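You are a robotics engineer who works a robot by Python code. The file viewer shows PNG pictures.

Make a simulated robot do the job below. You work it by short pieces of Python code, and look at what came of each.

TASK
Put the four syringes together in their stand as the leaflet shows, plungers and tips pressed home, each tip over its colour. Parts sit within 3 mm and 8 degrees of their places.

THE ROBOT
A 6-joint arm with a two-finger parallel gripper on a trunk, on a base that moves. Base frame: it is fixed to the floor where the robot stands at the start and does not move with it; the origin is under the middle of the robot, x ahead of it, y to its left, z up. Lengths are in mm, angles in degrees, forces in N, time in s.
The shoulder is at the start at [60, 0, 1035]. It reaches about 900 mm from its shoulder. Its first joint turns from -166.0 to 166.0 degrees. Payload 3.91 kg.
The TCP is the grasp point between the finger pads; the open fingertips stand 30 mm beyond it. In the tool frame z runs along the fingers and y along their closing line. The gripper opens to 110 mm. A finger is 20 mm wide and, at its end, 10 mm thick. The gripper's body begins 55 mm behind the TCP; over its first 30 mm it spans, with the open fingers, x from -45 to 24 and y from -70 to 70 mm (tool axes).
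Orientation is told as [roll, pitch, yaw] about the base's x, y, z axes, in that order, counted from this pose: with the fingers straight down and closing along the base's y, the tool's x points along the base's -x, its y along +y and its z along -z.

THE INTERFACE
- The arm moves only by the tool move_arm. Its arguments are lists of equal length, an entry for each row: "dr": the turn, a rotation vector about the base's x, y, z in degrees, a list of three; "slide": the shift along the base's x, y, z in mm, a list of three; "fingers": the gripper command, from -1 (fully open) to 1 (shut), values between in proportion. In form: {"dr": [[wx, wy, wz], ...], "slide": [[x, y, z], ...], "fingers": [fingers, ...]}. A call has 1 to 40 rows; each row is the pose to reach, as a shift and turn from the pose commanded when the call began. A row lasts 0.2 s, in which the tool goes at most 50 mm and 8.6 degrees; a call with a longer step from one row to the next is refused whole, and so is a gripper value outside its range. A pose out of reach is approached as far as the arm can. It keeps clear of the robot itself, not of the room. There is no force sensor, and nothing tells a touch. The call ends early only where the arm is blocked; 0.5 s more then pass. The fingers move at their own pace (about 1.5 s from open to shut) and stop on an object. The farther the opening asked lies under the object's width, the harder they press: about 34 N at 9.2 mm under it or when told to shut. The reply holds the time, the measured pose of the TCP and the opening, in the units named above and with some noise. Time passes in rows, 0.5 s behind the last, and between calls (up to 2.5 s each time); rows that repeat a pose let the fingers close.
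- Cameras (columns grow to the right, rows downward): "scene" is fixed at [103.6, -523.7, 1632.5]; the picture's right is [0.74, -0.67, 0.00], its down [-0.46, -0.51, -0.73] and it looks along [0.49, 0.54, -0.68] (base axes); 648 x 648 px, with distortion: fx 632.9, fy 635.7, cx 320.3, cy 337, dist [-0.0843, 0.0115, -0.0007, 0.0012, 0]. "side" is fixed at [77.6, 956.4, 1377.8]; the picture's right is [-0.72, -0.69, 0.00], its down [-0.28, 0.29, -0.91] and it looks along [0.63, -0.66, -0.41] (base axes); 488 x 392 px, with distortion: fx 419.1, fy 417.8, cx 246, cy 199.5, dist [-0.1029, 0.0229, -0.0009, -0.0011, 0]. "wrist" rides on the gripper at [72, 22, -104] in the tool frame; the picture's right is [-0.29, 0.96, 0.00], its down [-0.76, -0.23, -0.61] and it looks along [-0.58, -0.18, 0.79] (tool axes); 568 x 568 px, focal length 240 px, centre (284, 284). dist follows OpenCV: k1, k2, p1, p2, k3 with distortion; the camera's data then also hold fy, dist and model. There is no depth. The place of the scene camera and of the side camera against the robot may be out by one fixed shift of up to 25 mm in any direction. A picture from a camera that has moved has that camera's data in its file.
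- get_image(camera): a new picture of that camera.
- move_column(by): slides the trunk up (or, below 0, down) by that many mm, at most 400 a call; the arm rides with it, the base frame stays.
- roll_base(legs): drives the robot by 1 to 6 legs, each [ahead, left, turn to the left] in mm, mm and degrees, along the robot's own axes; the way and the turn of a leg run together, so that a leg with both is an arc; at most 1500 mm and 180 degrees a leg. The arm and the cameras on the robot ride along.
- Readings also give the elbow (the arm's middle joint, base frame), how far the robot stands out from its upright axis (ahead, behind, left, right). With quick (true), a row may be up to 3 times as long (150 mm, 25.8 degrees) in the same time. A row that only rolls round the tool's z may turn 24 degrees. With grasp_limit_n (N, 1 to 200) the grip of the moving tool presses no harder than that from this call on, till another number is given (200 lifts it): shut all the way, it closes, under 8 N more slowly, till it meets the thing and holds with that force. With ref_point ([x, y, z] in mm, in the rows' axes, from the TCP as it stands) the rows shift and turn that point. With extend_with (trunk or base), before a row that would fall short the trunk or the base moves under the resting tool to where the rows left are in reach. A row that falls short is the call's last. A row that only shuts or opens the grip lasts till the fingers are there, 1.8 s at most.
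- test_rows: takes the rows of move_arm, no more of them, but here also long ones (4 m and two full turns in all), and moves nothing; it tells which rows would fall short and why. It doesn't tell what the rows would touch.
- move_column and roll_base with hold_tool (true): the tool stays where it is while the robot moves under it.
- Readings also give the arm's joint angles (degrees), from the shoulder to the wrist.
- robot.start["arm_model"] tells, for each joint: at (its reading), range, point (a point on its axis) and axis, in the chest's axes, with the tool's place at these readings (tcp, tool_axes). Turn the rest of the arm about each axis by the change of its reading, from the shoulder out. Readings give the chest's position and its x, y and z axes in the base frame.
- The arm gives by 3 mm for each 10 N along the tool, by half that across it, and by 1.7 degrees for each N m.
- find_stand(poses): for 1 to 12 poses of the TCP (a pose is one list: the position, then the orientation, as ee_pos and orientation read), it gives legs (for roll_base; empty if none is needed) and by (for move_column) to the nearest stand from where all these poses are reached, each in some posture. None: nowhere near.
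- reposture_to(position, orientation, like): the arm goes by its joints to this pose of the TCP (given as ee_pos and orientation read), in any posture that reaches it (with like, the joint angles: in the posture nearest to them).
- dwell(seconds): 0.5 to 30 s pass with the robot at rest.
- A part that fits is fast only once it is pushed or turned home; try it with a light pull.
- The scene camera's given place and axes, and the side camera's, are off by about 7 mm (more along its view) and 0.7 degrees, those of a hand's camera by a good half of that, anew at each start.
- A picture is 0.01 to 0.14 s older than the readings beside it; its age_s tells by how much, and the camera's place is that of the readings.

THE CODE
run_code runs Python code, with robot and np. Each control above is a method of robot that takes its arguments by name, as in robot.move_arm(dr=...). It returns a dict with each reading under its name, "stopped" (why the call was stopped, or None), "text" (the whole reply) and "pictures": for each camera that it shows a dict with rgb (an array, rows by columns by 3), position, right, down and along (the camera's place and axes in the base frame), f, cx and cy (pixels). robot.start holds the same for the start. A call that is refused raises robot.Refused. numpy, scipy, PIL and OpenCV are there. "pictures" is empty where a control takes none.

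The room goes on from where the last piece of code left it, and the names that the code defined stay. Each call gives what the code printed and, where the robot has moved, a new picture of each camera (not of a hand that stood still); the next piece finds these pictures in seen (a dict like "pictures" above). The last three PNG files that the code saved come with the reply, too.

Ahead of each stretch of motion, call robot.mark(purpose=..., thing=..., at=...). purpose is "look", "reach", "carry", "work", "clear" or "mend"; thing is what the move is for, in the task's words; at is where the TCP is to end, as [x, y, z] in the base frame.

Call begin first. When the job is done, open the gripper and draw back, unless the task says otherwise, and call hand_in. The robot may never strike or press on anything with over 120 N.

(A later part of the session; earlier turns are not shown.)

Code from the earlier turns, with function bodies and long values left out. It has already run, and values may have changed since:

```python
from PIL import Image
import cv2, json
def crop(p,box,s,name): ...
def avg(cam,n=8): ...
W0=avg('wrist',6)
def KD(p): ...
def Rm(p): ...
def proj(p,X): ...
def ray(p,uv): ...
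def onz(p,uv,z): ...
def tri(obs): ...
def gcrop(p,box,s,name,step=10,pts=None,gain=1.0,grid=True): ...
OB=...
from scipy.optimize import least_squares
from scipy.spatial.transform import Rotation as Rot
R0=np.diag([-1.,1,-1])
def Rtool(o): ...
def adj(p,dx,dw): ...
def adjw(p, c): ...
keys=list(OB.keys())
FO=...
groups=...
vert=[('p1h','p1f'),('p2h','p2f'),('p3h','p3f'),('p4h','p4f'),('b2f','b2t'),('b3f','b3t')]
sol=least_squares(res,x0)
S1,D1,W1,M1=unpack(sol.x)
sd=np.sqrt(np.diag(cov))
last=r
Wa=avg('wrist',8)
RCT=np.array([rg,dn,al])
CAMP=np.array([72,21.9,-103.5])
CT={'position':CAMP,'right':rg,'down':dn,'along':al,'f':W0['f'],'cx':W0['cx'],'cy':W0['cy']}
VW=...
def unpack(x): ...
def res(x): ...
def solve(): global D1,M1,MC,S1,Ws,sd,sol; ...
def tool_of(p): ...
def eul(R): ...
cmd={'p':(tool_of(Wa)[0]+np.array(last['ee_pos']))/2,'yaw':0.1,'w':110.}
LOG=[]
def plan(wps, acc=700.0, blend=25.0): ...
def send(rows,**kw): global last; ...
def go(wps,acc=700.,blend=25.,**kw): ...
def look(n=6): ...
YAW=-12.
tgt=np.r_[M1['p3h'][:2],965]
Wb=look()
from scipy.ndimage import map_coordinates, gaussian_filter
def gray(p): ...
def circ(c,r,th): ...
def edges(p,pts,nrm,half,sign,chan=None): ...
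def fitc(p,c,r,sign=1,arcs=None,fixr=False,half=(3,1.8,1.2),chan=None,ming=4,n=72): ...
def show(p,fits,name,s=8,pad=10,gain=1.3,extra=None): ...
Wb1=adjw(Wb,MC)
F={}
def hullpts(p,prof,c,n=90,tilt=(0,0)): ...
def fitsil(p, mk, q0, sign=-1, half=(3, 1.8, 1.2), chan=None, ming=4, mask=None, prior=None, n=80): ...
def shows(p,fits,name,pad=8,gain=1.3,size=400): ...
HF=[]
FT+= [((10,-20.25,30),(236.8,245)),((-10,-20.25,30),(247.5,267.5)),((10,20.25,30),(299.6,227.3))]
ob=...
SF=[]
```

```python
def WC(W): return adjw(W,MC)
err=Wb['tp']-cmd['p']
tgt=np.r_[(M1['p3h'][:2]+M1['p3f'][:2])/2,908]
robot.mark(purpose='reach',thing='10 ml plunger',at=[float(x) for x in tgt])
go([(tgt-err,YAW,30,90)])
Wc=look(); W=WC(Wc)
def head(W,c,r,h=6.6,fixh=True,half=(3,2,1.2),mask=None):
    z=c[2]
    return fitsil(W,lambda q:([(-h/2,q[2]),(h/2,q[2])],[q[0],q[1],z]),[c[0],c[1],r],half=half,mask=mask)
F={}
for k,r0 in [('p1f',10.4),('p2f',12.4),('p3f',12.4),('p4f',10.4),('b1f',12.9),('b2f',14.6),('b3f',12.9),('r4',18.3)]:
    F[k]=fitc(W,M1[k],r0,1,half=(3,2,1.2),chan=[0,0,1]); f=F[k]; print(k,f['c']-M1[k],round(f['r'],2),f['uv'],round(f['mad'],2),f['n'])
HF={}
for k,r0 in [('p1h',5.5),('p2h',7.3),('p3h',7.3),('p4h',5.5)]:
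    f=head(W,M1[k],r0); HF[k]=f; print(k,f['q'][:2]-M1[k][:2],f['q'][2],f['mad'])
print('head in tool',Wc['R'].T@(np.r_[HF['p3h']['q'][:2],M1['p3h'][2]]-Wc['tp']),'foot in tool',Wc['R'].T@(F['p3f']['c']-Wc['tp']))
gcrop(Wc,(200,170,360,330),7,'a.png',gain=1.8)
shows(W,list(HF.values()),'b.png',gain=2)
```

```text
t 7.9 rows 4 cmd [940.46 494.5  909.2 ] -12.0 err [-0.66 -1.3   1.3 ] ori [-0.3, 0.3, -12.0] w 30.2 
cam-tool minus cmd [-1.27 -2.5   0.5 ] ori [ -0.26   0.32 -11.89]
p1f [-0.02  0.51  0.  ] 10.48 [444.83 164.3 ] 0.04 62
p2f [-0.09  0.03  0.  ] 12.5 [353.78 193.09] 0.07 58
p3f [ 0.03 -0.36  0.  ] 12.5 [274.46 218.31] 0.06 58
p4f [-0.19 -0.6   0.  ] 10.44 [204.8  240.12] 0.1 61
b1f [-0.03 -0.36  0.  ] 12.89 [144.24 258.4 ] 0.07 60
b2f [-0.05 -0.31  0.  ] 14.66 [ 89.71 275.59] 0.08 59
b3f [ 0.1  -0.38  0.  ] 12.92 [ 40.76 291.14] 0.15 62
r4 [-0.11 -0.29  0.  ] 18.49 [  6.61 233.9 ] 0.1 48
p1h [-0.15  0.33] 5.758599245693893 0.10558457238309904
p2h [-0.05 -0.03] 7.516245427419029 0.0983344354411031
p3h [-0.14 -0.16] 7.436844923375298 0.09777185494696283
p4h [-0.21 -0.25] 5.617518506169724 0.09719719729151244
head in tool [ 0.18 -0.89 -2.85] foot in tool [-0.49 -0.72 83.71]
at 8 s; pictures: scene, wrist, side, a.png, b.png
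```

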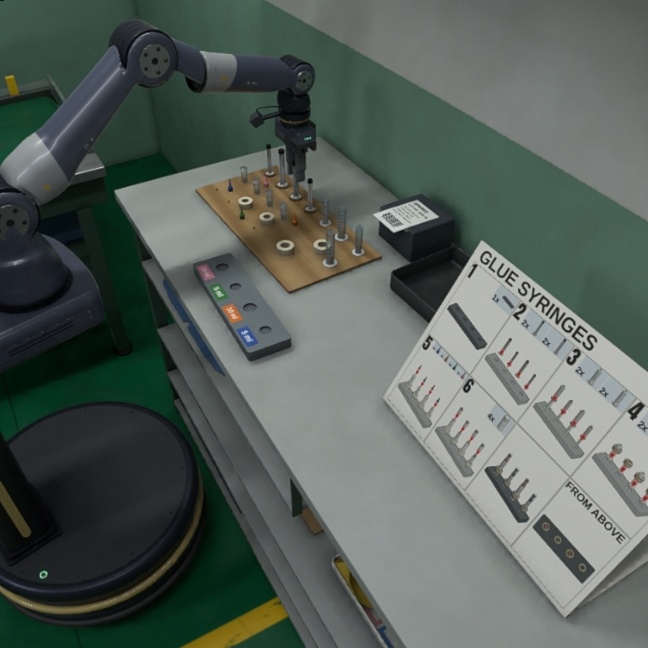

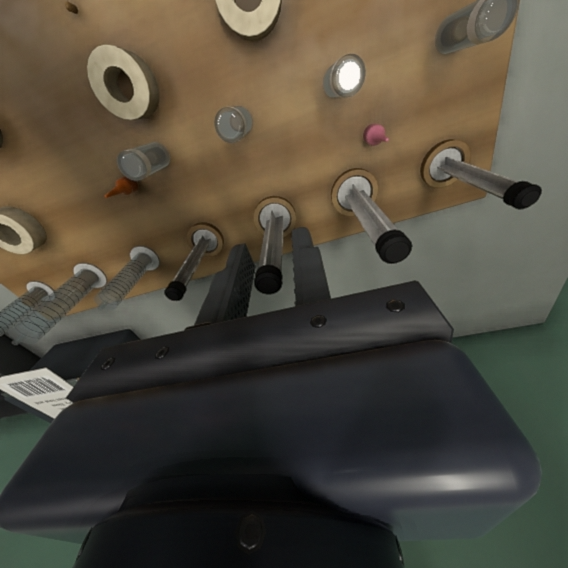

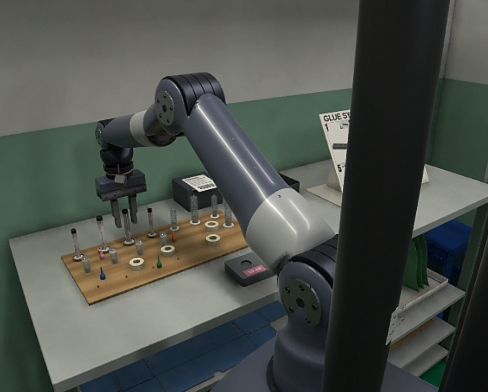

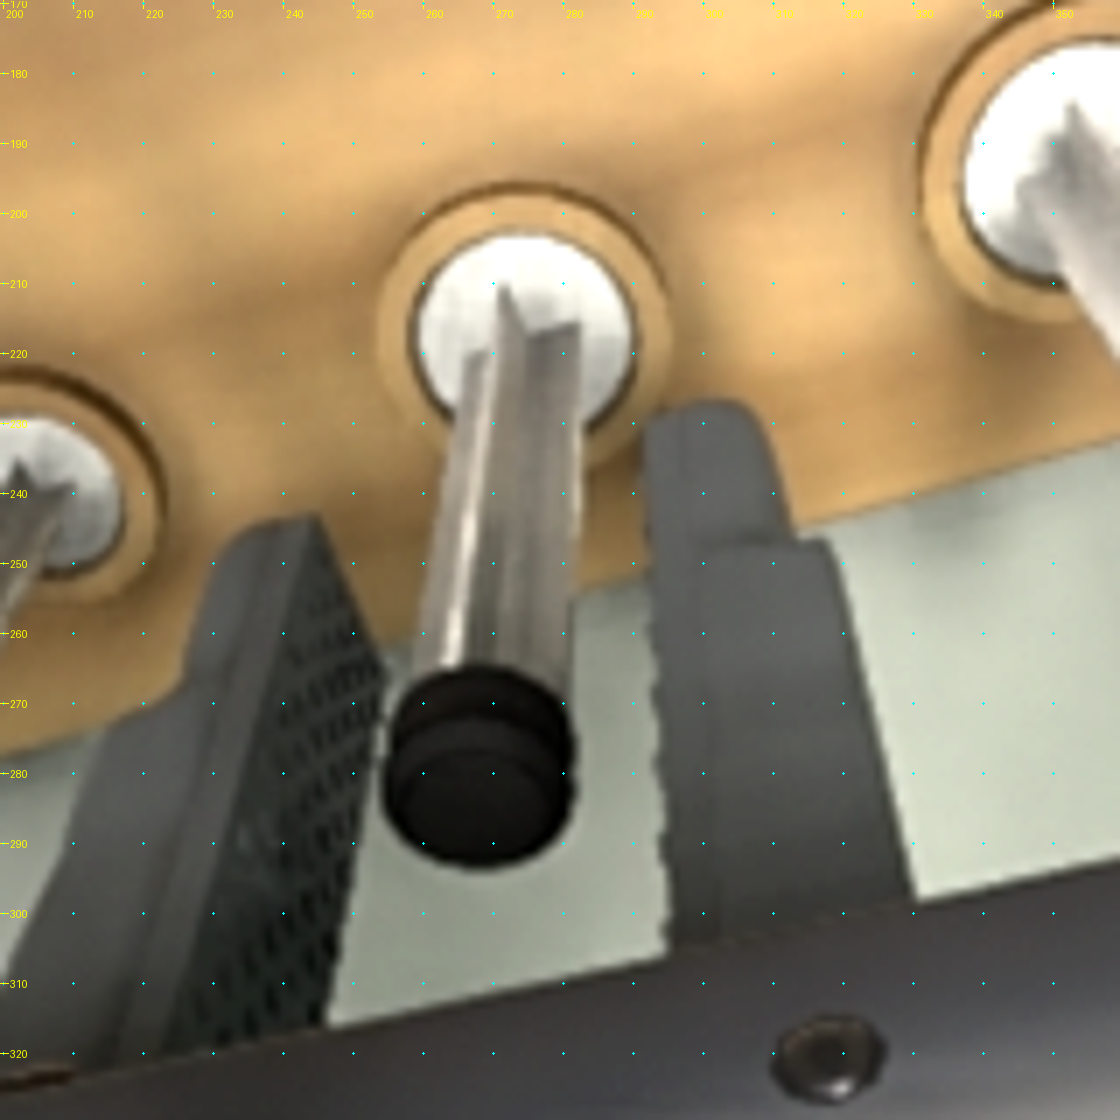

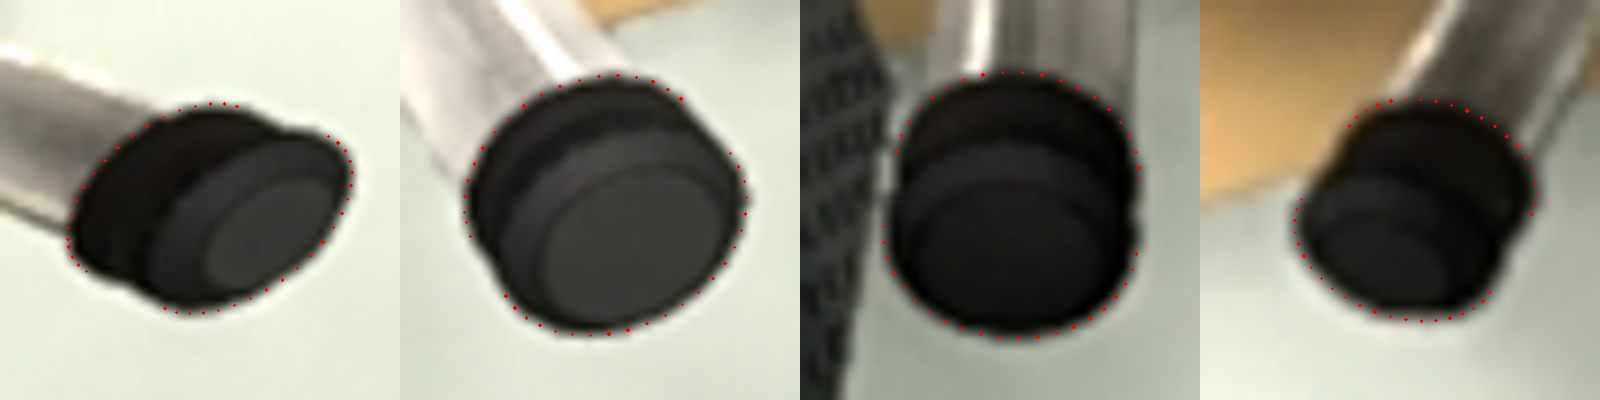

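```python
ob={k:tuple(f['uv']) for k,f in F.items()}
for k,f in HF.items(): ob[k]=tuple(proj(W,[f['q'][0],f['q'][1],M1[k][2]])[0])
VW.append((Wc,ob))
def row(p=None,w=None,yaw=None): return np.r_[cmd['p'] if p is None else p,cmd['yaw'] if yaw is None else yaw,cmd['w'] if w is None else w]
p=cmd['p']+Wc['R']@np.array([0,-0.8,0])
send([row(p,24),row(p,0)],grasp_limit_n=20)
Wd=look(); W=WC(Wd)
f=fitc(W,M1['p3f'],12.5,1,half=(3,2,1.2),chan=[0,0,1]); print(f['c']-M1['p3f'],f['r'],f['mad'],'foot in tool',Wd['R'].T@(f['c']-Wd['tp']))
gcrop(Wd,(200,170,360,330),7,'a.png',gain=1.8)
```

```text
t 9.3 rows 2 cmd [940.29 493.72 909.21] -12.0 err [-0.79 -2.32  2.39] ori [0.0, 0.0, -11.8] w 14.6 
cam-tool minus cmd [-1.51 -2.18  1.99] ori [  0.07   0.22 -11.89]
[ 0.49 -0.54  0.  ] 12.559511789309965 0.07167106767275172 foot in tool [-1.15 -0.74 85.2 ]
at 9 s; pictures: scene, wrist, side, a.png
```

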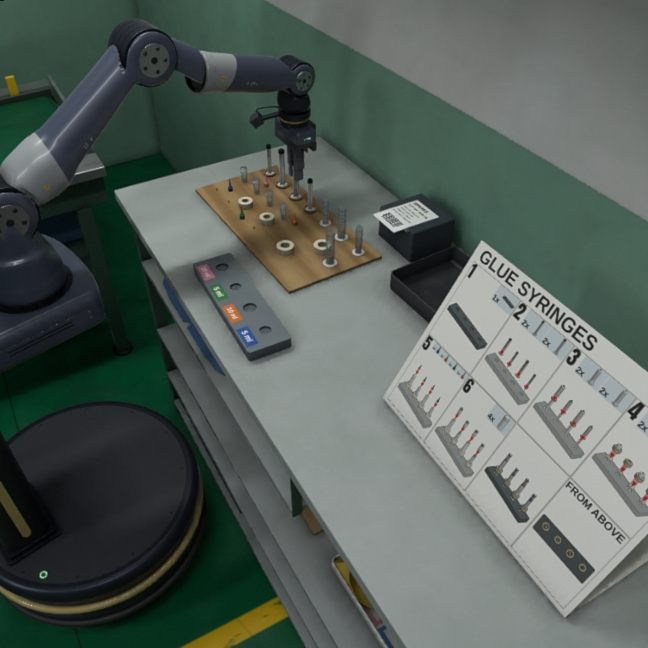

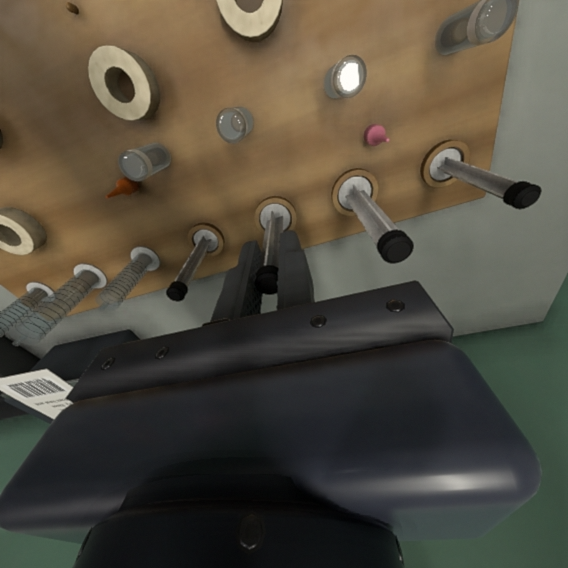

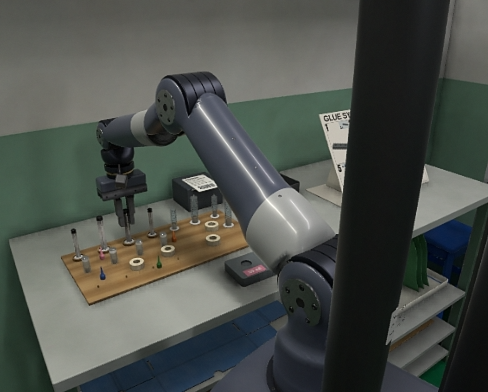

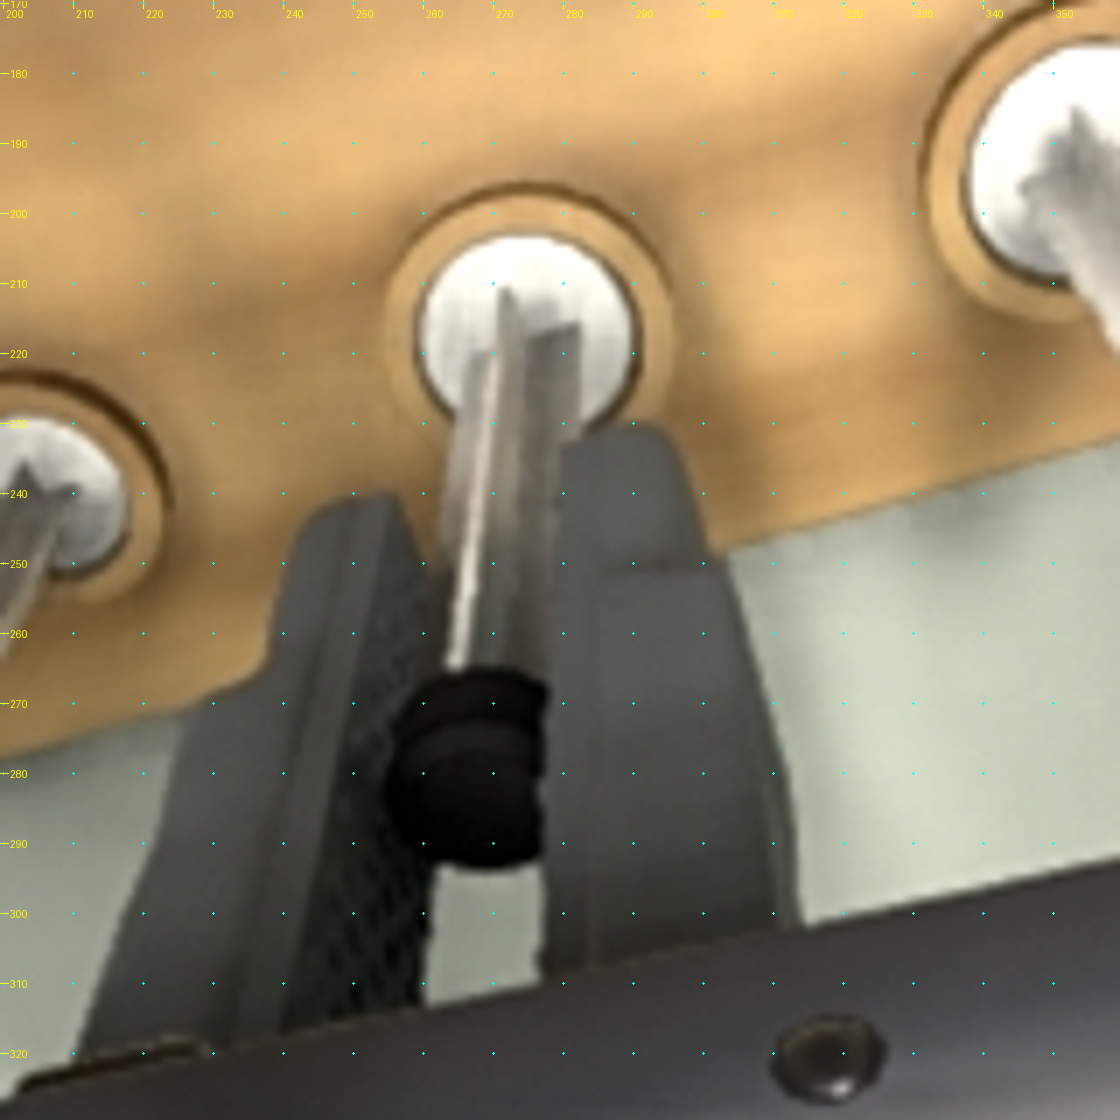

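```python
err=np.array([-1.0,-2.3,0.8])
tgt=np.r_[M1['s3'][:2],838+22+88]
robot.mark(purpose='carry',thing='10 ml plunger',at=[float(M1['s3'][0]),float(M1['s3'][1]),921])
p0=cmd['p'].copy()
go([(p0+[0,0,12],None,None,50),(p0+[0,0,68],None,None,160),(tgt-err+[0,0,28],None,None,230),(tgt-err,None,None,100)],blend=35)
We=look(8); W=WC(We)
gcrop(We,(100,90,470,330),4,'a.png',gain=1.5,pts=proj(W,[M1[k] for k in ('s1','s2','s3','s4')]),step=20)
```

```text
t 13.2 rows 14 cmd [607.35 236.93 947.2 ] -12.0 err [-0.15 -2.83  1.3 ] ori [0.0, 0.0, -11.8] w 14.6 
cam-tool minus cmd [-1.37 -1.27  0.92] ori [  0.12   0.19 -11.86]
at 13 s; pictures: scene, wrist, side, a.png
```

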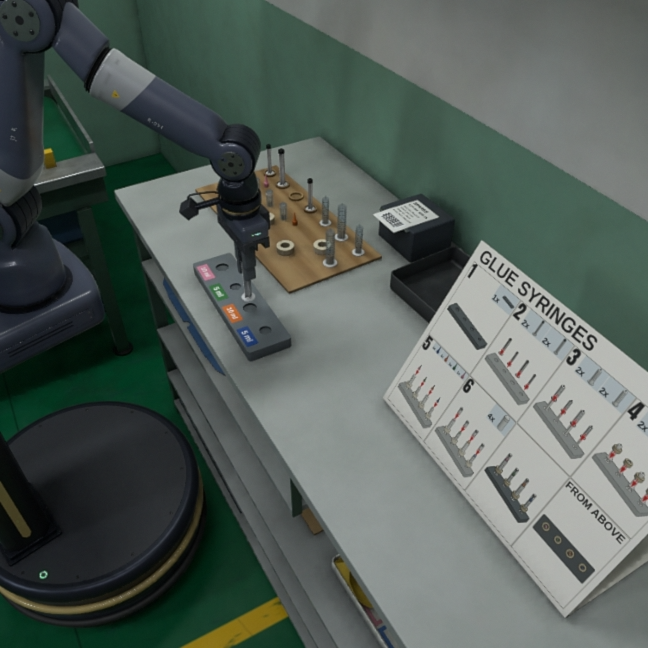

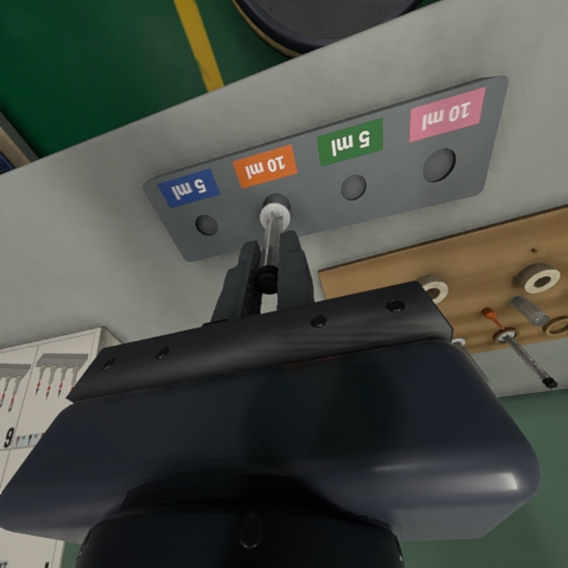

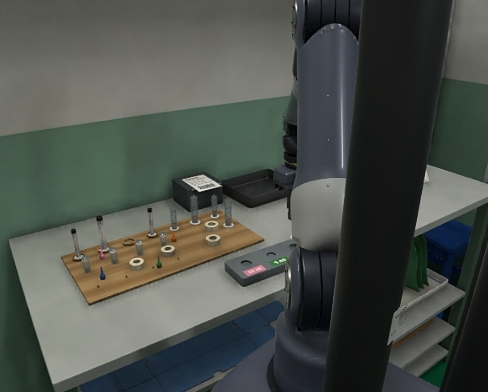

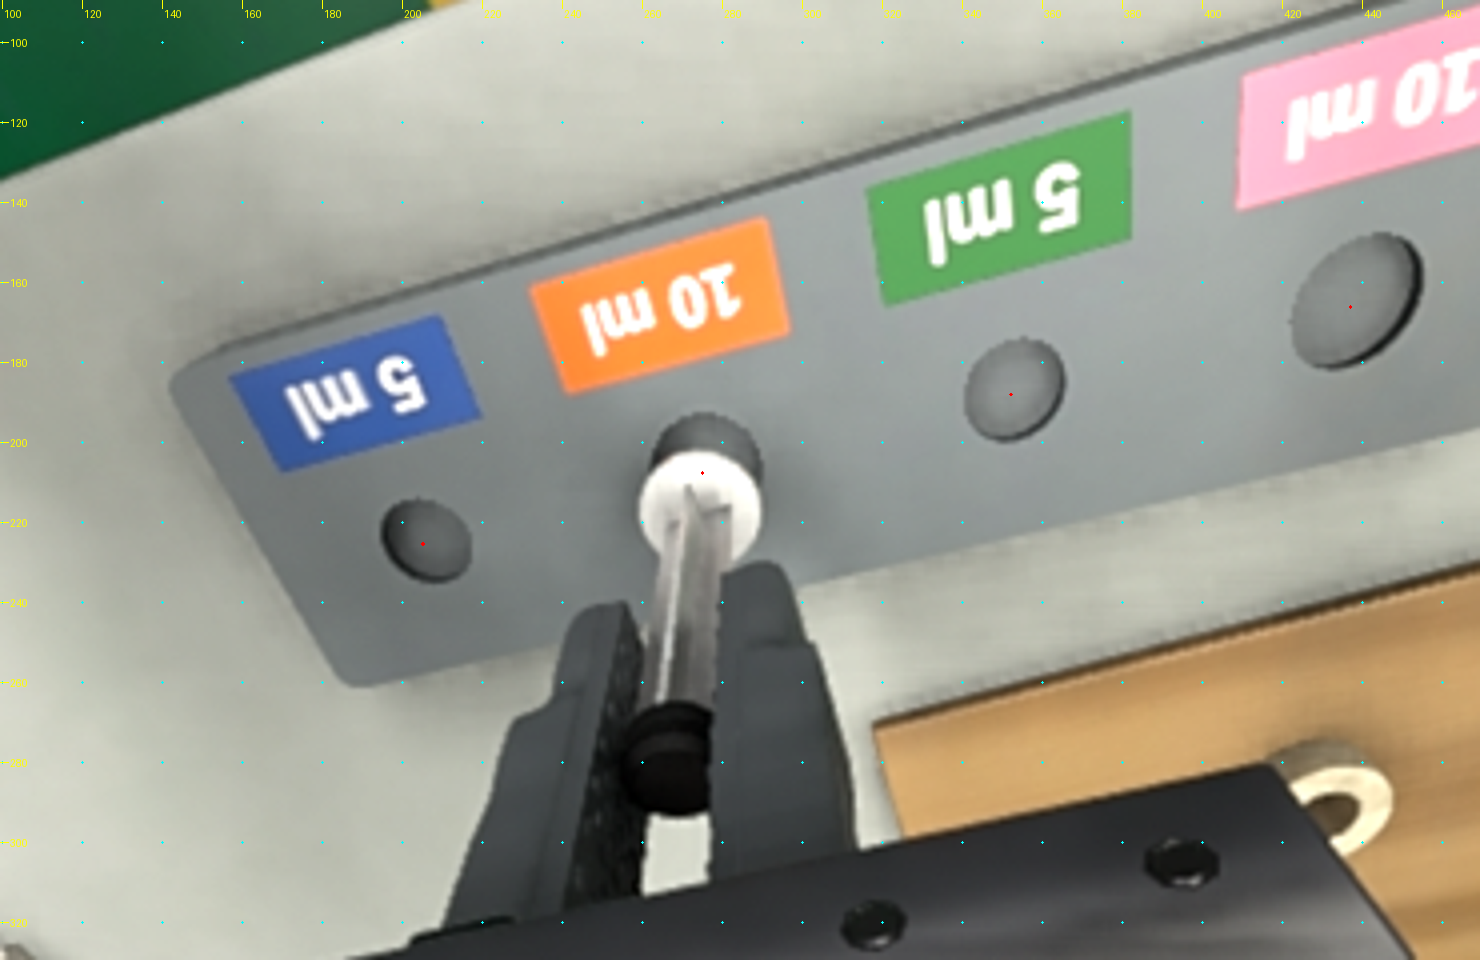

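```python
LC={'s4':[(156.8,183.5),(209.5,168),(220,194),(169.5,207.5)],'s3':[(231.5,161),(291,143.3),(297,172.5),(241.5,188)],'s2':[(316,136),(382,117),(382,149),(320.5,166)],'s1':[(409.8,108),(485,87),(479,124),(408.5,142)]}
def cedges(p,pts,nr,half):
    # edge by colour gradient (all channels)
    im=gray(p); s=np.arange(-half,half+.01,.1); U=pts[:,None,:]+nr[:,None,:]*s[None,:,None]; G=0
    for c in range(3):
        f=lambda d: map_coordinates(im[...,c],[U[...,1]+d*nr[:,None,1],U[...,0]+d*nr[:,None,0]],order=3,mode='nearest')
        G=G+(f(.6)-f(-.6))**2
    G=np.sqrt(G); i=G.argmax(1); ok=(i>0)&(i<len(s)-1)
    ins=(pts[:,0]>3)&(pts[:,0]<im.shape[1]-4)&(pts[:,1]>3)&(pts[:,1]<im.shape[0]-4)
    return pts+nr*s[i][:,None],G[np.arange(len(i)),i]*ok*ins
def quad(p,C,half=(2,1.2)):
    C=np.array(C,float)
    for h in half:
        Ls=[]
        for i in range(4):
            a,b=C[i],C[(i+1)%4]; d=(b-a)/np.linalg.norm(b-a); nr=np.array([d[1],-d[0]])
            pts=a+(b-a)*np.linspace(.12,.88,24)[:,None]; E,g=cedges(p,pts,np.tile(nr,(24,1)),h); E=E[g>5]
            vx,vy,x0,y0=cv2.fitLine(E.astype(np.float32),cv2.DIST_HUBER,0.3,.001,.001).ravel(); Ls.append(np.cross([x0,y0,1],[x0+vx,y0+vy,1.]))
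        C=np.array([(lambda h:h[:2]/h[2])(np.cross(Ls[i-1],Ls[i])) for i in range(4)])
    return C
u=M1['s1'][:2]-M1['s4'][:2]; u/=np.linalg.norm(u); v=np.array([u[1],-u[0]])
SF={}
for k,r0 in [('s1',12.9),('s2',10.9),('s3',12.9),('s4',10.9)]:
    f=fitc(W,M1[k],r0,-1,half=(2.5,1.5,1),ming=1.5,arcs=[(80,260)] if k=='s3' else None); SF[k]=f; print(k,f['c']-M1[k],f['r'],f['mad'],f['n'])
    LC[k]=quad(W,LC[k]); X=onz(W,LC[k],M1[k][2])[:,:2]-f['c'][:2]; print(np.c_[X@u,X@v].T)
show(W,list(SF.values()),'a.png',gain=1.6)
gcrop(We,(140,70,500,230),4,'b.png',gain=1.5,pts=np.concatenate(list(LC.values())),step=20)
```

```text
s1 [-0.13  1.01  0.  ] 12.87241764938142 0.09541923541517919 72
[[-24.51  25.51  25.45 -24.47]
 [-45.72 -45.8  -23.86 -23.83]]
s2 [-0.26  0.86  0.  ] 10.97501237121135 0.0840240295240988 72
[[-24.95  25.3   25.21 -25.07]
 [-45.75 -45.83 -23.67 -23.7 ]]
s3 [-0.16  1.1   0.  ] 12.744371729126879 0.12319161930598731 33
[[-25.24  24.94  25.   -25.22]
 [-45.74 -45.8  -23.65 -23.66]]
s4 [0.15 1.24 0.  ] 10.832287571342016 0.09615001086661044 72
[[-25.22  24.81  24.9  -25.39]
 [-45.84 -45.77 -23.81 -23.83]]
at 13 s; pictures: a.png, b.png
```

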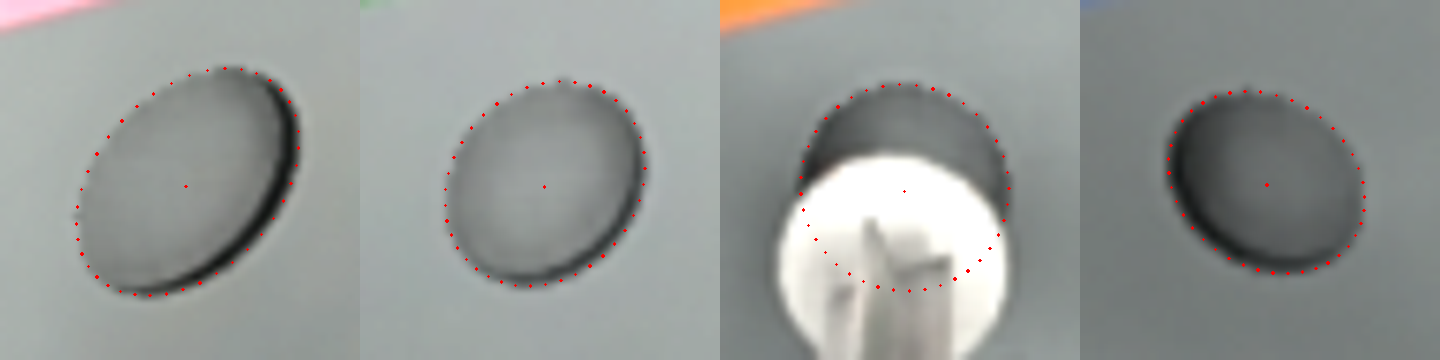

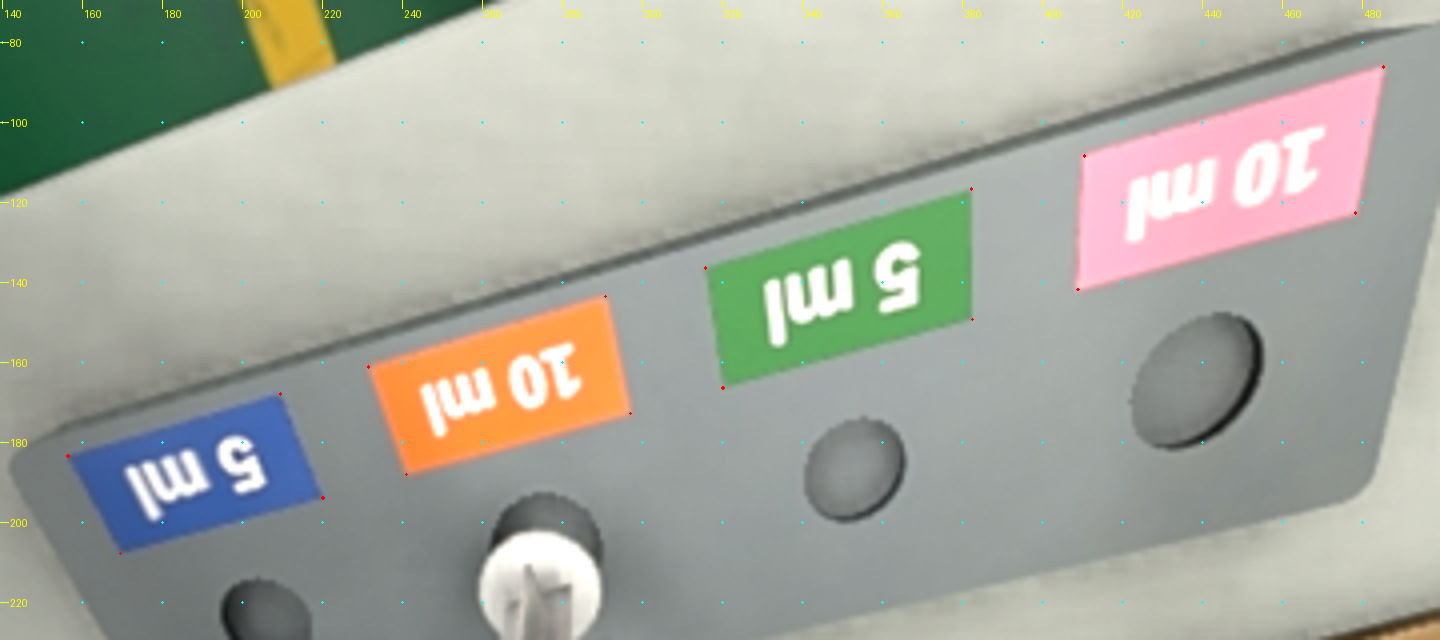

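```python
SK=['s4','s3','s2','s1']
def labelpts(M,k,h=0.6):
    u=M['s1']-M['s4']; u=np.r_[u[:2],0]; u/=np.linalg.norm(u); v=np.array([u[1],-u[0],0])
    return np.array([M[k]+u*a+v*b+[0,0,h] for a,b in [(-25,-46),(25,-46),(25,-24),(-25,-24)]])
def pt(M,k):
    if k[0]=='L': return labelpts(M,k[1:3])[int(k[3])]
    return M[k]
def boardobs(Wx,ks,heads=()):
    W=WC(Wx); ob={}
    for k in ks:
        f=fitc(W,M1[k],RAD[k],1,half=(3,2,1.2),chan=[0,0,1]); ob[k]=tuple(f['uv'])
    for k in heads:
        f=head(W,M1[k],RAD[k]); ob[k]=tuple(proj(W,[f['q'][0],f['q'][1],M1[k][2]])[0])
    return ob
RAD={'p1f':10.45,'p2f':12.45,'p3f':12.45,'p4f':10.45,'b1f':12.9,'b2f':14.6,'b3f':12.9,'b4f':14.6,'r1':16.5,'r2':16.5,'r3':18.35,'r4':18.35,'p1h':5.6,'p2h':7.4,'p3h':7.4,'p4h':5.6,'s1':12.9,'s2':10.9,'s3':12.9,'s4':10.9}
VW.append((Wd,boardobs(Wd,['p1f','p2f','p4f','b1f','b2f','b3f','r2'],['p1h','p2h','p4h'])))
ob={k:tuple(SF[k]['uv']) for k in SK}
for k in SK:
    for i in range(4): ob['L%s%d'%(k,i)]=tuple(LC[k][i])
ob['k2']=(317.6,270.6)
ob.update(boardobs(We,['r2'])); VW.append((We,ob))
# labels in the second view too
for k in ['s3','s2','s1']:
    C=quad(Ws[1],proj(Ws[1],labelpts(M1,k)))
    for i in range(4): VW[1][1]['L%s%d'%(k,i)]=tuple(C[i])
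def sig(k,iv): return .4 if (k[0] in 'kdt' or (iv<2 and k[0]!='L')) else .15
def res(x):
    S,D,Ws,M=unpack(x); r=[x[:3]/13,x[3:6]/5,x[6:9]/.45,x[9:12]/5,x[12:15]/.45,x[15:18]/4,x[18:21]/.3]
    o=21+3*len(keys); r.append((x[o:].reshape(-1,6)/[.55,.55,.55,.1,.1,.1]).ravel())
    ks=list(OB); X=np.array([M[k] for k in ks])
    r.append((proj(S,X)-[OB[k][0] for k in ks]).ravel()/.3); r.append((proj(D,X)-[OB[k][1] for k in ks]).ravel()/.3)
    for iv,(W,(v,ob)) in enumerate(zip(Ws,VW)): r.append(((proj(W,[pt(M,k) for k in ob])-list(ob.values()))/np.array([sig(k,iv) for k in ob])[:,None]).ravel())
    for c,X,uv in FO: r.append((proj(S if c=='S' else D,X)[0]-uv)/1.2)
    r.append((proj(adjw(CT,x[15:21]),[a for a,b in FT])-[b for a,b in FT]).ravel()/1.2)
    for g in groups:
        z=np.array([M[k][2] for k in g]); r.append((z-z.mean())/.05)
    for a,b in vert: r.append((M[a][:2]-M[b][:2])/.1)
    d=(M['s1']-M['s4'])/3; r.append(np.r_[M['s3']-M['s4']-d,M['s2']-M['s4']-2*d,np.linalg.norm(d)-70]/.02)
    r.append(np.array([np.linalg.norm(M['p1f']-M['b3f'])-390,M['p2h'][2]-M['p1h'][2]-15])/.3)
    return np.concatenate(r)
solve()
for i,k in enumerate(keys): print(k,M1[k],end=' | ')
print(); print(proj(adjw(CT,MC),[a for a,b in FT]).T-np.array([b for a,b in FT]).T)
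for W,(v,ob) in list(zip(Ws,VW))[2:]: print((proj(W,[pt(M1,k) for k in ob])-list(ob.values())).T)
print(sol.x[21+3*len(keys):].reshape(-1,6))
def toolpose(W):
    Cc=adjw(CT,MC); R=Rm(W).T@Rm(Cc); return W['position']-R@Cc['position'],R
for W,(v,ob) in list(zip(Ws,VW))[2:]:
    tp,R=toolpose(W); print('tool-cmd',tp-v['cmd']['p'],eul(R))
f=fitc(Ws[4],M1['p3f'],12.45,1,chan=[0,0,1]); tp,R=toolpose(Ws[4]); foot=R.T@(f['c']-tp); print('pad at pick',f['r'],foot)
tp,R=toolpose(Ws[5]); c=tp+R@foot; f=fitc(Ws[5],c,12.45,1,chan=[0,0,1]); print('pad now',f['r'],f['mad'],R.T@(f['c']-tp),'pad minus socket',f['c']-M1['s3'])
```

```text
cost 75.36131173174306 459 [  4.81   6.53 -19.95  -3.44   1.35  -4.96  -0.3    0.27  -0.12   4.15  -0.38   2.01  -0.01   0.13  -0.63   8.04   1.24  -5.43   0.13  -0.08  -0.26]
mount [ 8.04  1.24 -5.43  0.13 -0.08 -0.26] [0.33 0.35 0.82 0.06 0.06 0.06]
p1h [962.33 619.79 898.71] | p1f [962.31 619.82 827.89] | p2h [950.56 555.78 913.75] | p2f [950.54 555.8  827.89] | p3h [938.77 491.78 913.74] | p3f [938.78 491.73 827.9 ] | p4h [926.95 427.83 898.7 ] | p4f [926.91 427.75 827.91] | c1 [892.87 632.3  859.76] | c2 [881.48 568.18 859.76] | c3 [869.73 504.23 859.77] | c4 [858.03 440.89 859.77] | tb [842.3  621.65 829.06] | tp [918.92 579.35 829.06] | tg [790.07 505.12 829.06] | to [862.15 405.95 829.07] | r1 [827.74 540.85 839.21] | r2 [822.36 455.39 839.22] | r3 [782.41 343.46 839.21] | r4 [841.79 294.01 839.2 ] | d1 [819.68 645.85 826.37] | d2 [808.37 581.74 826.37] | d4 [784.52 454.27 826.37] | k1 [784.57 686.33 822.45] | k2 [702.   236.82 822.45] | b1f [915.09 363.86 825.92] | b2f [903.27 300.12 825.92] | b3f [891.57 236.32 825.92] | b4f [822.8  248.99 825.92] | b2t [903.27 300.11 909.79] | b3t [891.56 236.32 893.96] | s1 [640.92 370.75 838.4 ] | s2 [623.82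 302.88 838.4 ] | s3 [606.69 235.02 838.4 ] | s4 [589.59 167.14 838.4 ] | 
[[-0.52  0.83 -0.85 -0.52  0.75  1.61 -1.31]
 [-1.35  1.28 -0.94 -0.28 -0.92  1.29 -0.09]]
[[-0.02  0.02  0.02  0.03  0.    0.02  0.04 -0.01 -0.   -0.04 -0.01  0.    0.06 -0.01 -0.02 -0.05  0.01]
 [ 0.01  0.04  0.02 -0.04  0.03 -0.01 -0.02  0.01 -0.01 -0.04  0.01  0.01 -0.02  0.02 -0.01  0.01  0.1 ]]
[[-0.02  0.03  0.06  0.06  0.03 -0.01  0.   -0.03 -0.03  0.03 -0.04 -0.03]
 [ 0.03  0.   -0.11 -0.02 -0.01  0.   -0.    0.03  0.01 -0.04  0.07  0.03]]
[[ 0.02 -0.04  0.1  -0.02 -0.01 -0.03  0.06 -0.   -0.03 -0.04]
 [-0.02  0.01  0.02 -0.02  0.01 -0.    0.   -0.02 -0.02  0.02]]
[[ 0.04  0.02  0.08  0.15 -0.06 -0.15 -0.18  0.15  0.09 -0.04 -0.13  0.08  0.09 -0.1   0.01  0.23 -0.16  0.05  0.08 -0.2   0.39 -0.09]
 [-0.08  0.12  0.01  0.02  0.04 -0.08  0.   -0.03  0.05  0.12 -0.02 -0.02 -0.06  0.05 -0.17 -0.14 -0.06 -0.06  0.09  0.17  1.12 -0.04]]
[[ 0.07  0.14 -0.03  0.02  0.04  0.  ]
 [ 0.1  -0.27 -0.14  0.01  0.01  0.01]
 [-0.26  0.16  0.99  0.08 -0.02  0.08]
 [ 0.3   0.37  0.34 -0.01  0.01 -0.02]
 [-0.18  0.08 -0.82 -0.02 -0.04 -0.02]
 [ 0.31 -0.32  0.1  -0.1  -0.01 -0.05]]
tool-cmd [-1.66 -2.81 -0.24] [  0.     0.26 -11.92]
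tool-cmd [-1.   -2.18  0.82] [ -0.27   0.33 -11.91]
tool-cmd [-1.63 -2.16  1.23] [  0.05   0.18 -11.9 ]
tool-cmd [-1.07 -1.84  1.1 ] [  0.02   0.16 -11.91]
pad at pick 12.433827268436449 [-0.27 -0.27 82.53]
pad now 12.574346300828246 0.0827018310674599 [ 0.25 -0.26 82.53] pad minus socket [-0.93 -0.04 27.37]
at 13 s; pictures: none, as the robot has not moved
```

```python
a=gcrop(Wd,(250,190,300,240),14,None,step=5,gain=1.2); b=gcrop(We,(250,190,300,240),14,None,step=5,gain=1.2)
o=Image.new('RGB',(1400,700)); o.paste(a,(0,0)); o.paste(b,(700,0)); o.save('a.png')
for Wx in (Wd,We): print(np.round(gray(Wx)[196:210,275].mean(1))); print(np.round(gray(Wx)[217,254:264].mean(1)),np.round(gray(Wx)[217,285:295].mean(1)))
Se=avg('scene',8)
gcrop(Se,(220,250,320,330),12,'b.png',gain=1.3,pts=proj(S1,[f['c'],M1['s3'],M1['s2'],M1['s4']]))
crop(We,(380,250,568,400),7,'c.png')
```

```text
[ 49.  55.  91.  98.  95.  96.  91.  94. 148. 150. 146. 143. 142. 142.]
[ 76.  83.  83.  85.  81.  63.  96. 124. 127. 122.] [121. 120. 120. 122. 111.  58.  48.  86.  86.  85.]
[ 75.  76.  80.  80.  78.  77. 101. 157. 200. 196. 191. 187. 184. 179.]
[ 77.  75.  73.  71.  67.  88. 142. 156. 152. 146.] [167. 168. 169. 174. 161. 102.  77.  81.  82.  84.]
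at 13 s; pictures: a.png, b.png, c.png
```

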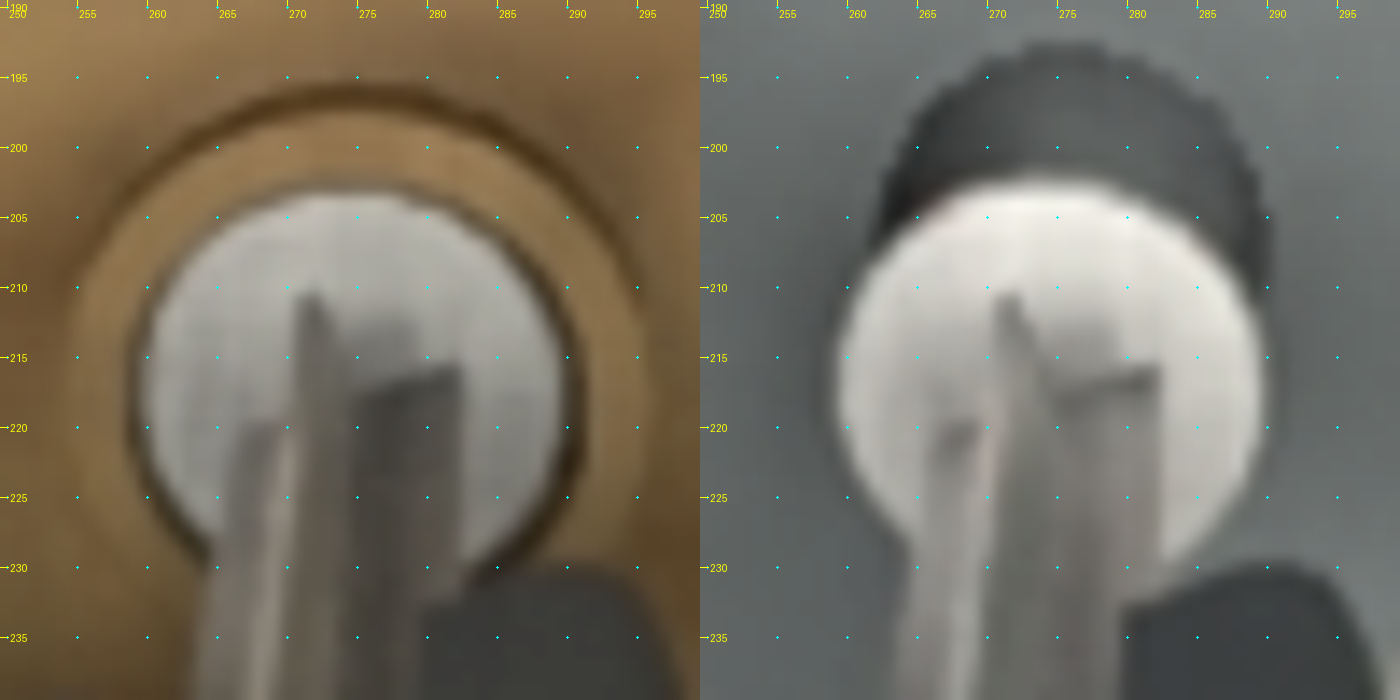

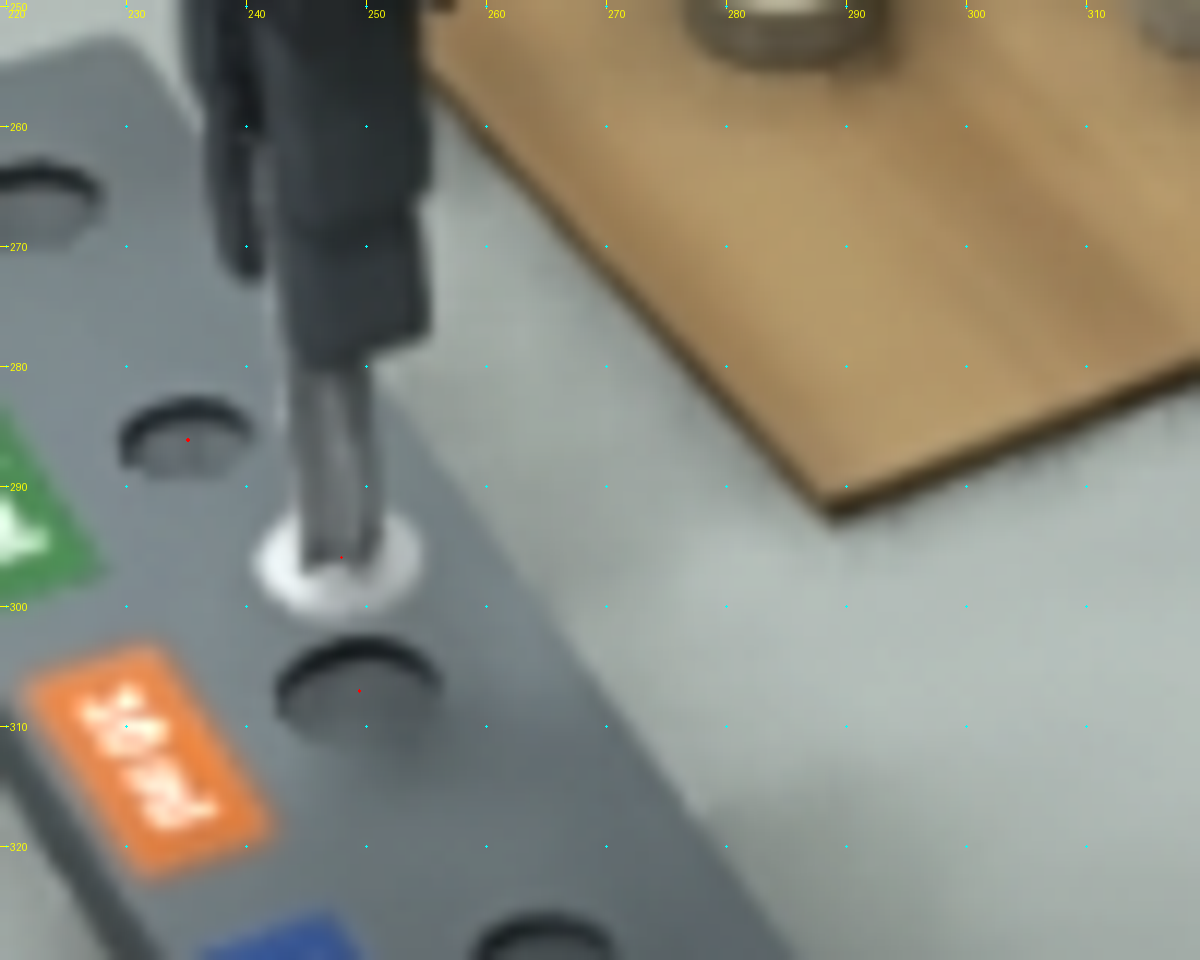

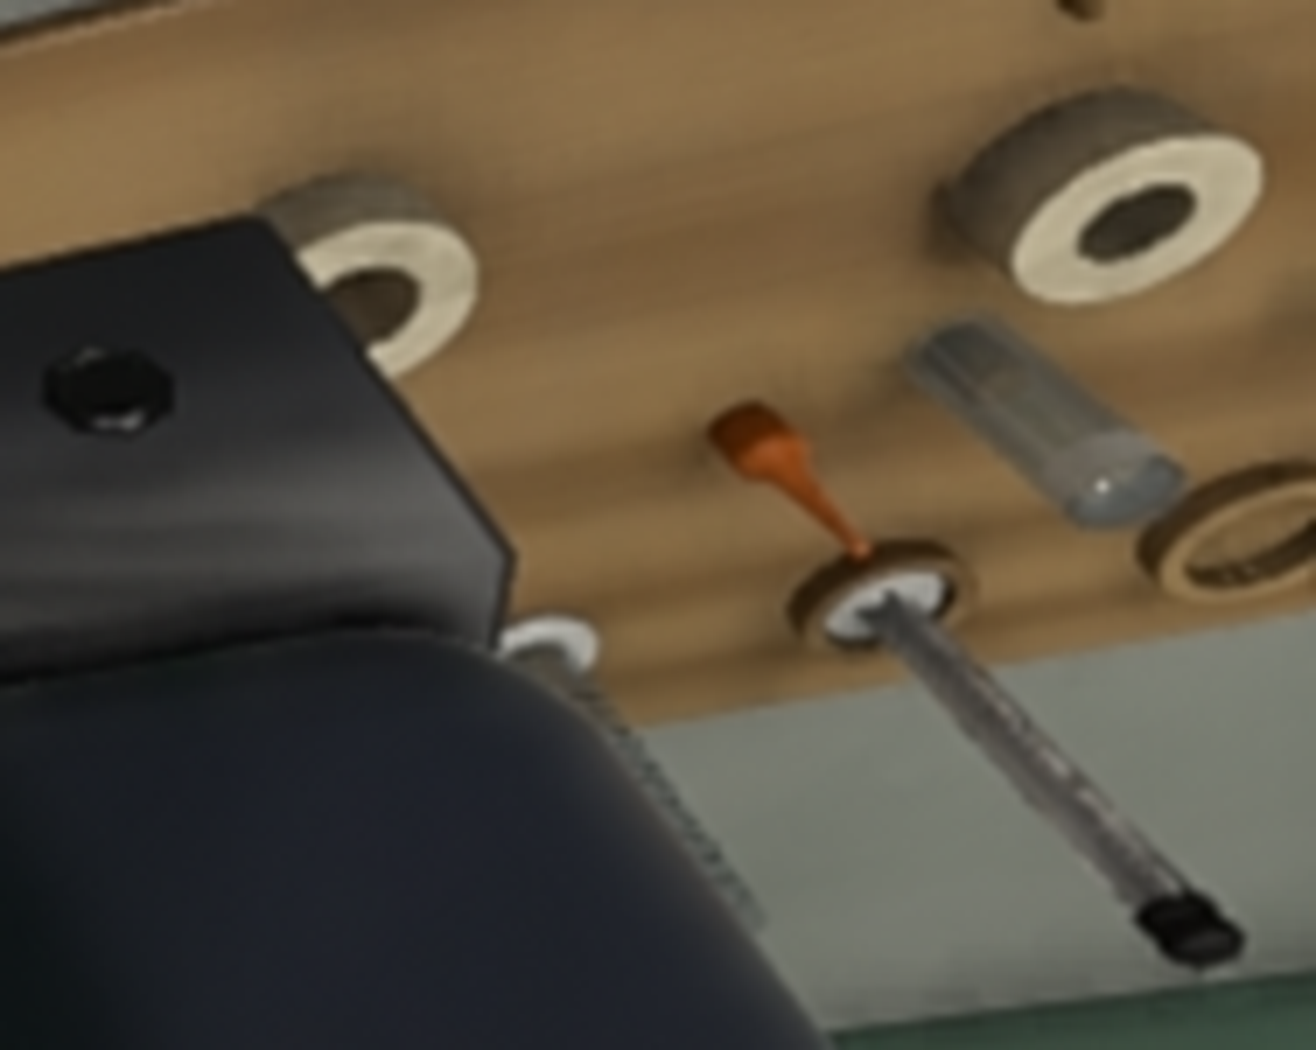

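```python
def withimg(cam,img):
    q=dict(cam); q['rgb']=img['rgb']; q['f32']=img.get('f32',img['rgb'].astype(np.float32)); return q
Sx=withimg(S1,Se)
fs=fitc(Sx,f['c'],12.5,1,half=(1.5,1,1),chan=[.33,.33,.33]); print(fs['uv'],fs['r'],fs['mad'])
X,e=tri([(Sx,fs['uv']),(Ws[5],f['uv'])]); tp,R=toolpose(Ws[5]); print(X,e,'tool',R.T@(X-tp),'minus socket',X-M1['s3'])
SS=[]
for k in SK:
    g=fitc(Sx,M1[k],RAD[k],-1,half=(1.2,1,.8),ming=1); SS.append(g); print(k,g['uv']-proj(S1,M1[k])[0],g['r'])
    C=quad(Sx,proj(S1,labelpts(M1,k)),half=(1.5,1)); print((C-proj(S1,labelpts(M1,k))).T)
show(Sx,[fs]+SS[:3],'a.png',pad=5)
```

```text
[247.96 296.07] 12.549530943855169 0.22491618630589616
[605.85 234.9  865.51] [0.021692751844421185, 0.021692751844443085] tool [ 0.16 -0.31 82.79] minus socket [-0.85 -0.11 27.11]
s4 [-0.07  0.12] 11.040724423108678
[[-0.06 -0.07 -0.05 -0.21]
 [ 0.33  0.03  0.01  0.29]]
s3 [-0.02  0.19] 13.024761313511055
[[-0.31 -0.43 -0.14 -0.01]
 [ 0.07  0.03 -0.03  0.16]]
s2 [-0.06  0.02] 10.864026162295671
[[-0.04 -0.12  0.01  0.43]
 [ 0.11  0.02  0.21  0.48]]
s1 [-0.1  0.1] 12.840049330576294
[[-0.25 -0.32 -0.01 -0.14]
 [ 0.13  0.05  0.13  0.22]]
at 13 s; pictures: a.png
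```

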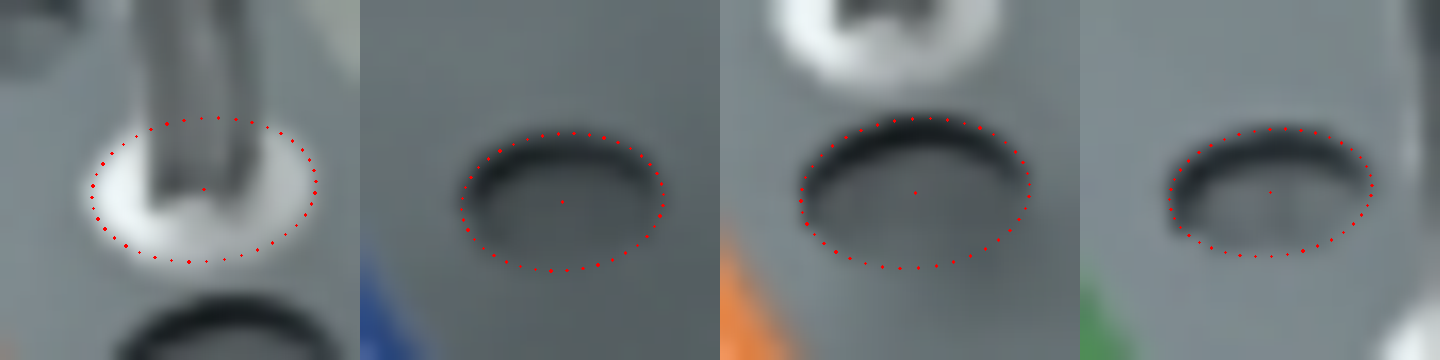

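```python
def labeledges(W,ks,half):
    E=[];A=[];B=[]
    for k in ks:
        L=labelpts(M1,k); C=proj(W,L)
        for i in range(4):
            a,b=C[i],C[(i+1)%4]; d=(b-a)/np.linalg.norm(b-a); nr=np.array([d[1],-d[0]]); n=24 if i%2==0 else 12
            pts=a+(b-a)*np.linspace(.1,.9,n)[:,None]; e,g=cedges(W,pts,np.tile(nr,(n,1)),half); e=e[g>8]
            E+=list(e);A+=[L[i]]*len(e);B+=[L[(i+1)%4]]*len(e)
    return np.array(E),np.array(A),np.array(B)
def standpose(Wx,ks=SK,verbose=True):
    W0_=WC(Wx); x=np.zeros(6)
    for half in (4,2,1.2):
        W=adj(W0_,x[:3],x[3:]); E,A,B=labeledges(W,ks,half)
        def f(x):
            W=adj(W0_,x[:3],x[3:]); a=proj(W,A); b=proj(W,B); d=b-a; d/=np.linalg.norm(d,axis=1,keepdims=True)
            return (E-a)[:,0]*d[:,1]-(E-a)[:,1]*d[:,0]
        def g(x):
            r=f(x); r=np.sign(r)*np.sqrt(.25**2*np.log1p((r/.25)**2))
            return np.r_[r/.45,x/[.6,.6,.6,.1,.1,.1]]
        s=least_squares(g,x); x=s.x
    W=adj(W0_,x[:3],x[3:]); tp,R=toolpose(W); W['tp']=tp; W['R']=R
    if verbose: print('standpose dx',x,'mad',round(float(np.median(np.abs(f(x)))),2),len(E),'tool-cmd',tp-Wx['cmd']['p'],'ori',eul(R))
    return W
Wq=standpose(We); print(toolpose(Ws[5])[0]-Wq['tp'])
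foot=np.array([0.0,-0.28,83.2])
d=M1['s3']+[0,0,5.5]-(Wq['tp']+Wq['R']@foot); print(d)
go([(cmd['p']+d,None,None,60)])
Wf=look(8); W=standpose(Wf)
print('pad-socket',W['tp']+W['R']@foot-M1['s3'])
f=fitc(W,W['tp']+W['R']@foot,12.45,1,chan=[0,0,1]); print(f['uv'],f['c']-M1['s3'])
gcrop(Wf,(245,185,305,245),12,'a.png',step=5,gain=1.3,pts=proj(W,circ(M1['s3'],12.9,np.linspace(0,6.28,40))))
```

```text
standpose dx [ 0.25 -0.53  0.04 -0.05 -0.02 -0.04] mad 0.1 288 tool-cmd [-1.1  -1.95  1.03] ori [  0.07   0.15 -11.9 ]
[0.03 0.11 0.07]
[  0.69   0.16 -21.13]
t 14.2 rows 3 cmd [608.04 237.1  926.07] -12.0 err [-2.94 -0.9   1.03] ori [0.1, 0.0, -11.8] w 14.6 
cam-tool minus cmd [-3.   -1.31 -0.82] ori [  0.17   0.08 -11.78]
standpose dx [ 0.94  0.27  0.42 -0.04 -0.07 -0.09] mad 0.1 288 tool-cmd [-1.99 -1.22 -0.3 ] ori [  0.14  -0.01 -11.87]
pad-socket [-0.64  0.78  4.16]
[274.59 218.05] [-0.44  0.61  4.16]
at 14 s; pictures: scene, wrist, side, a.png
```

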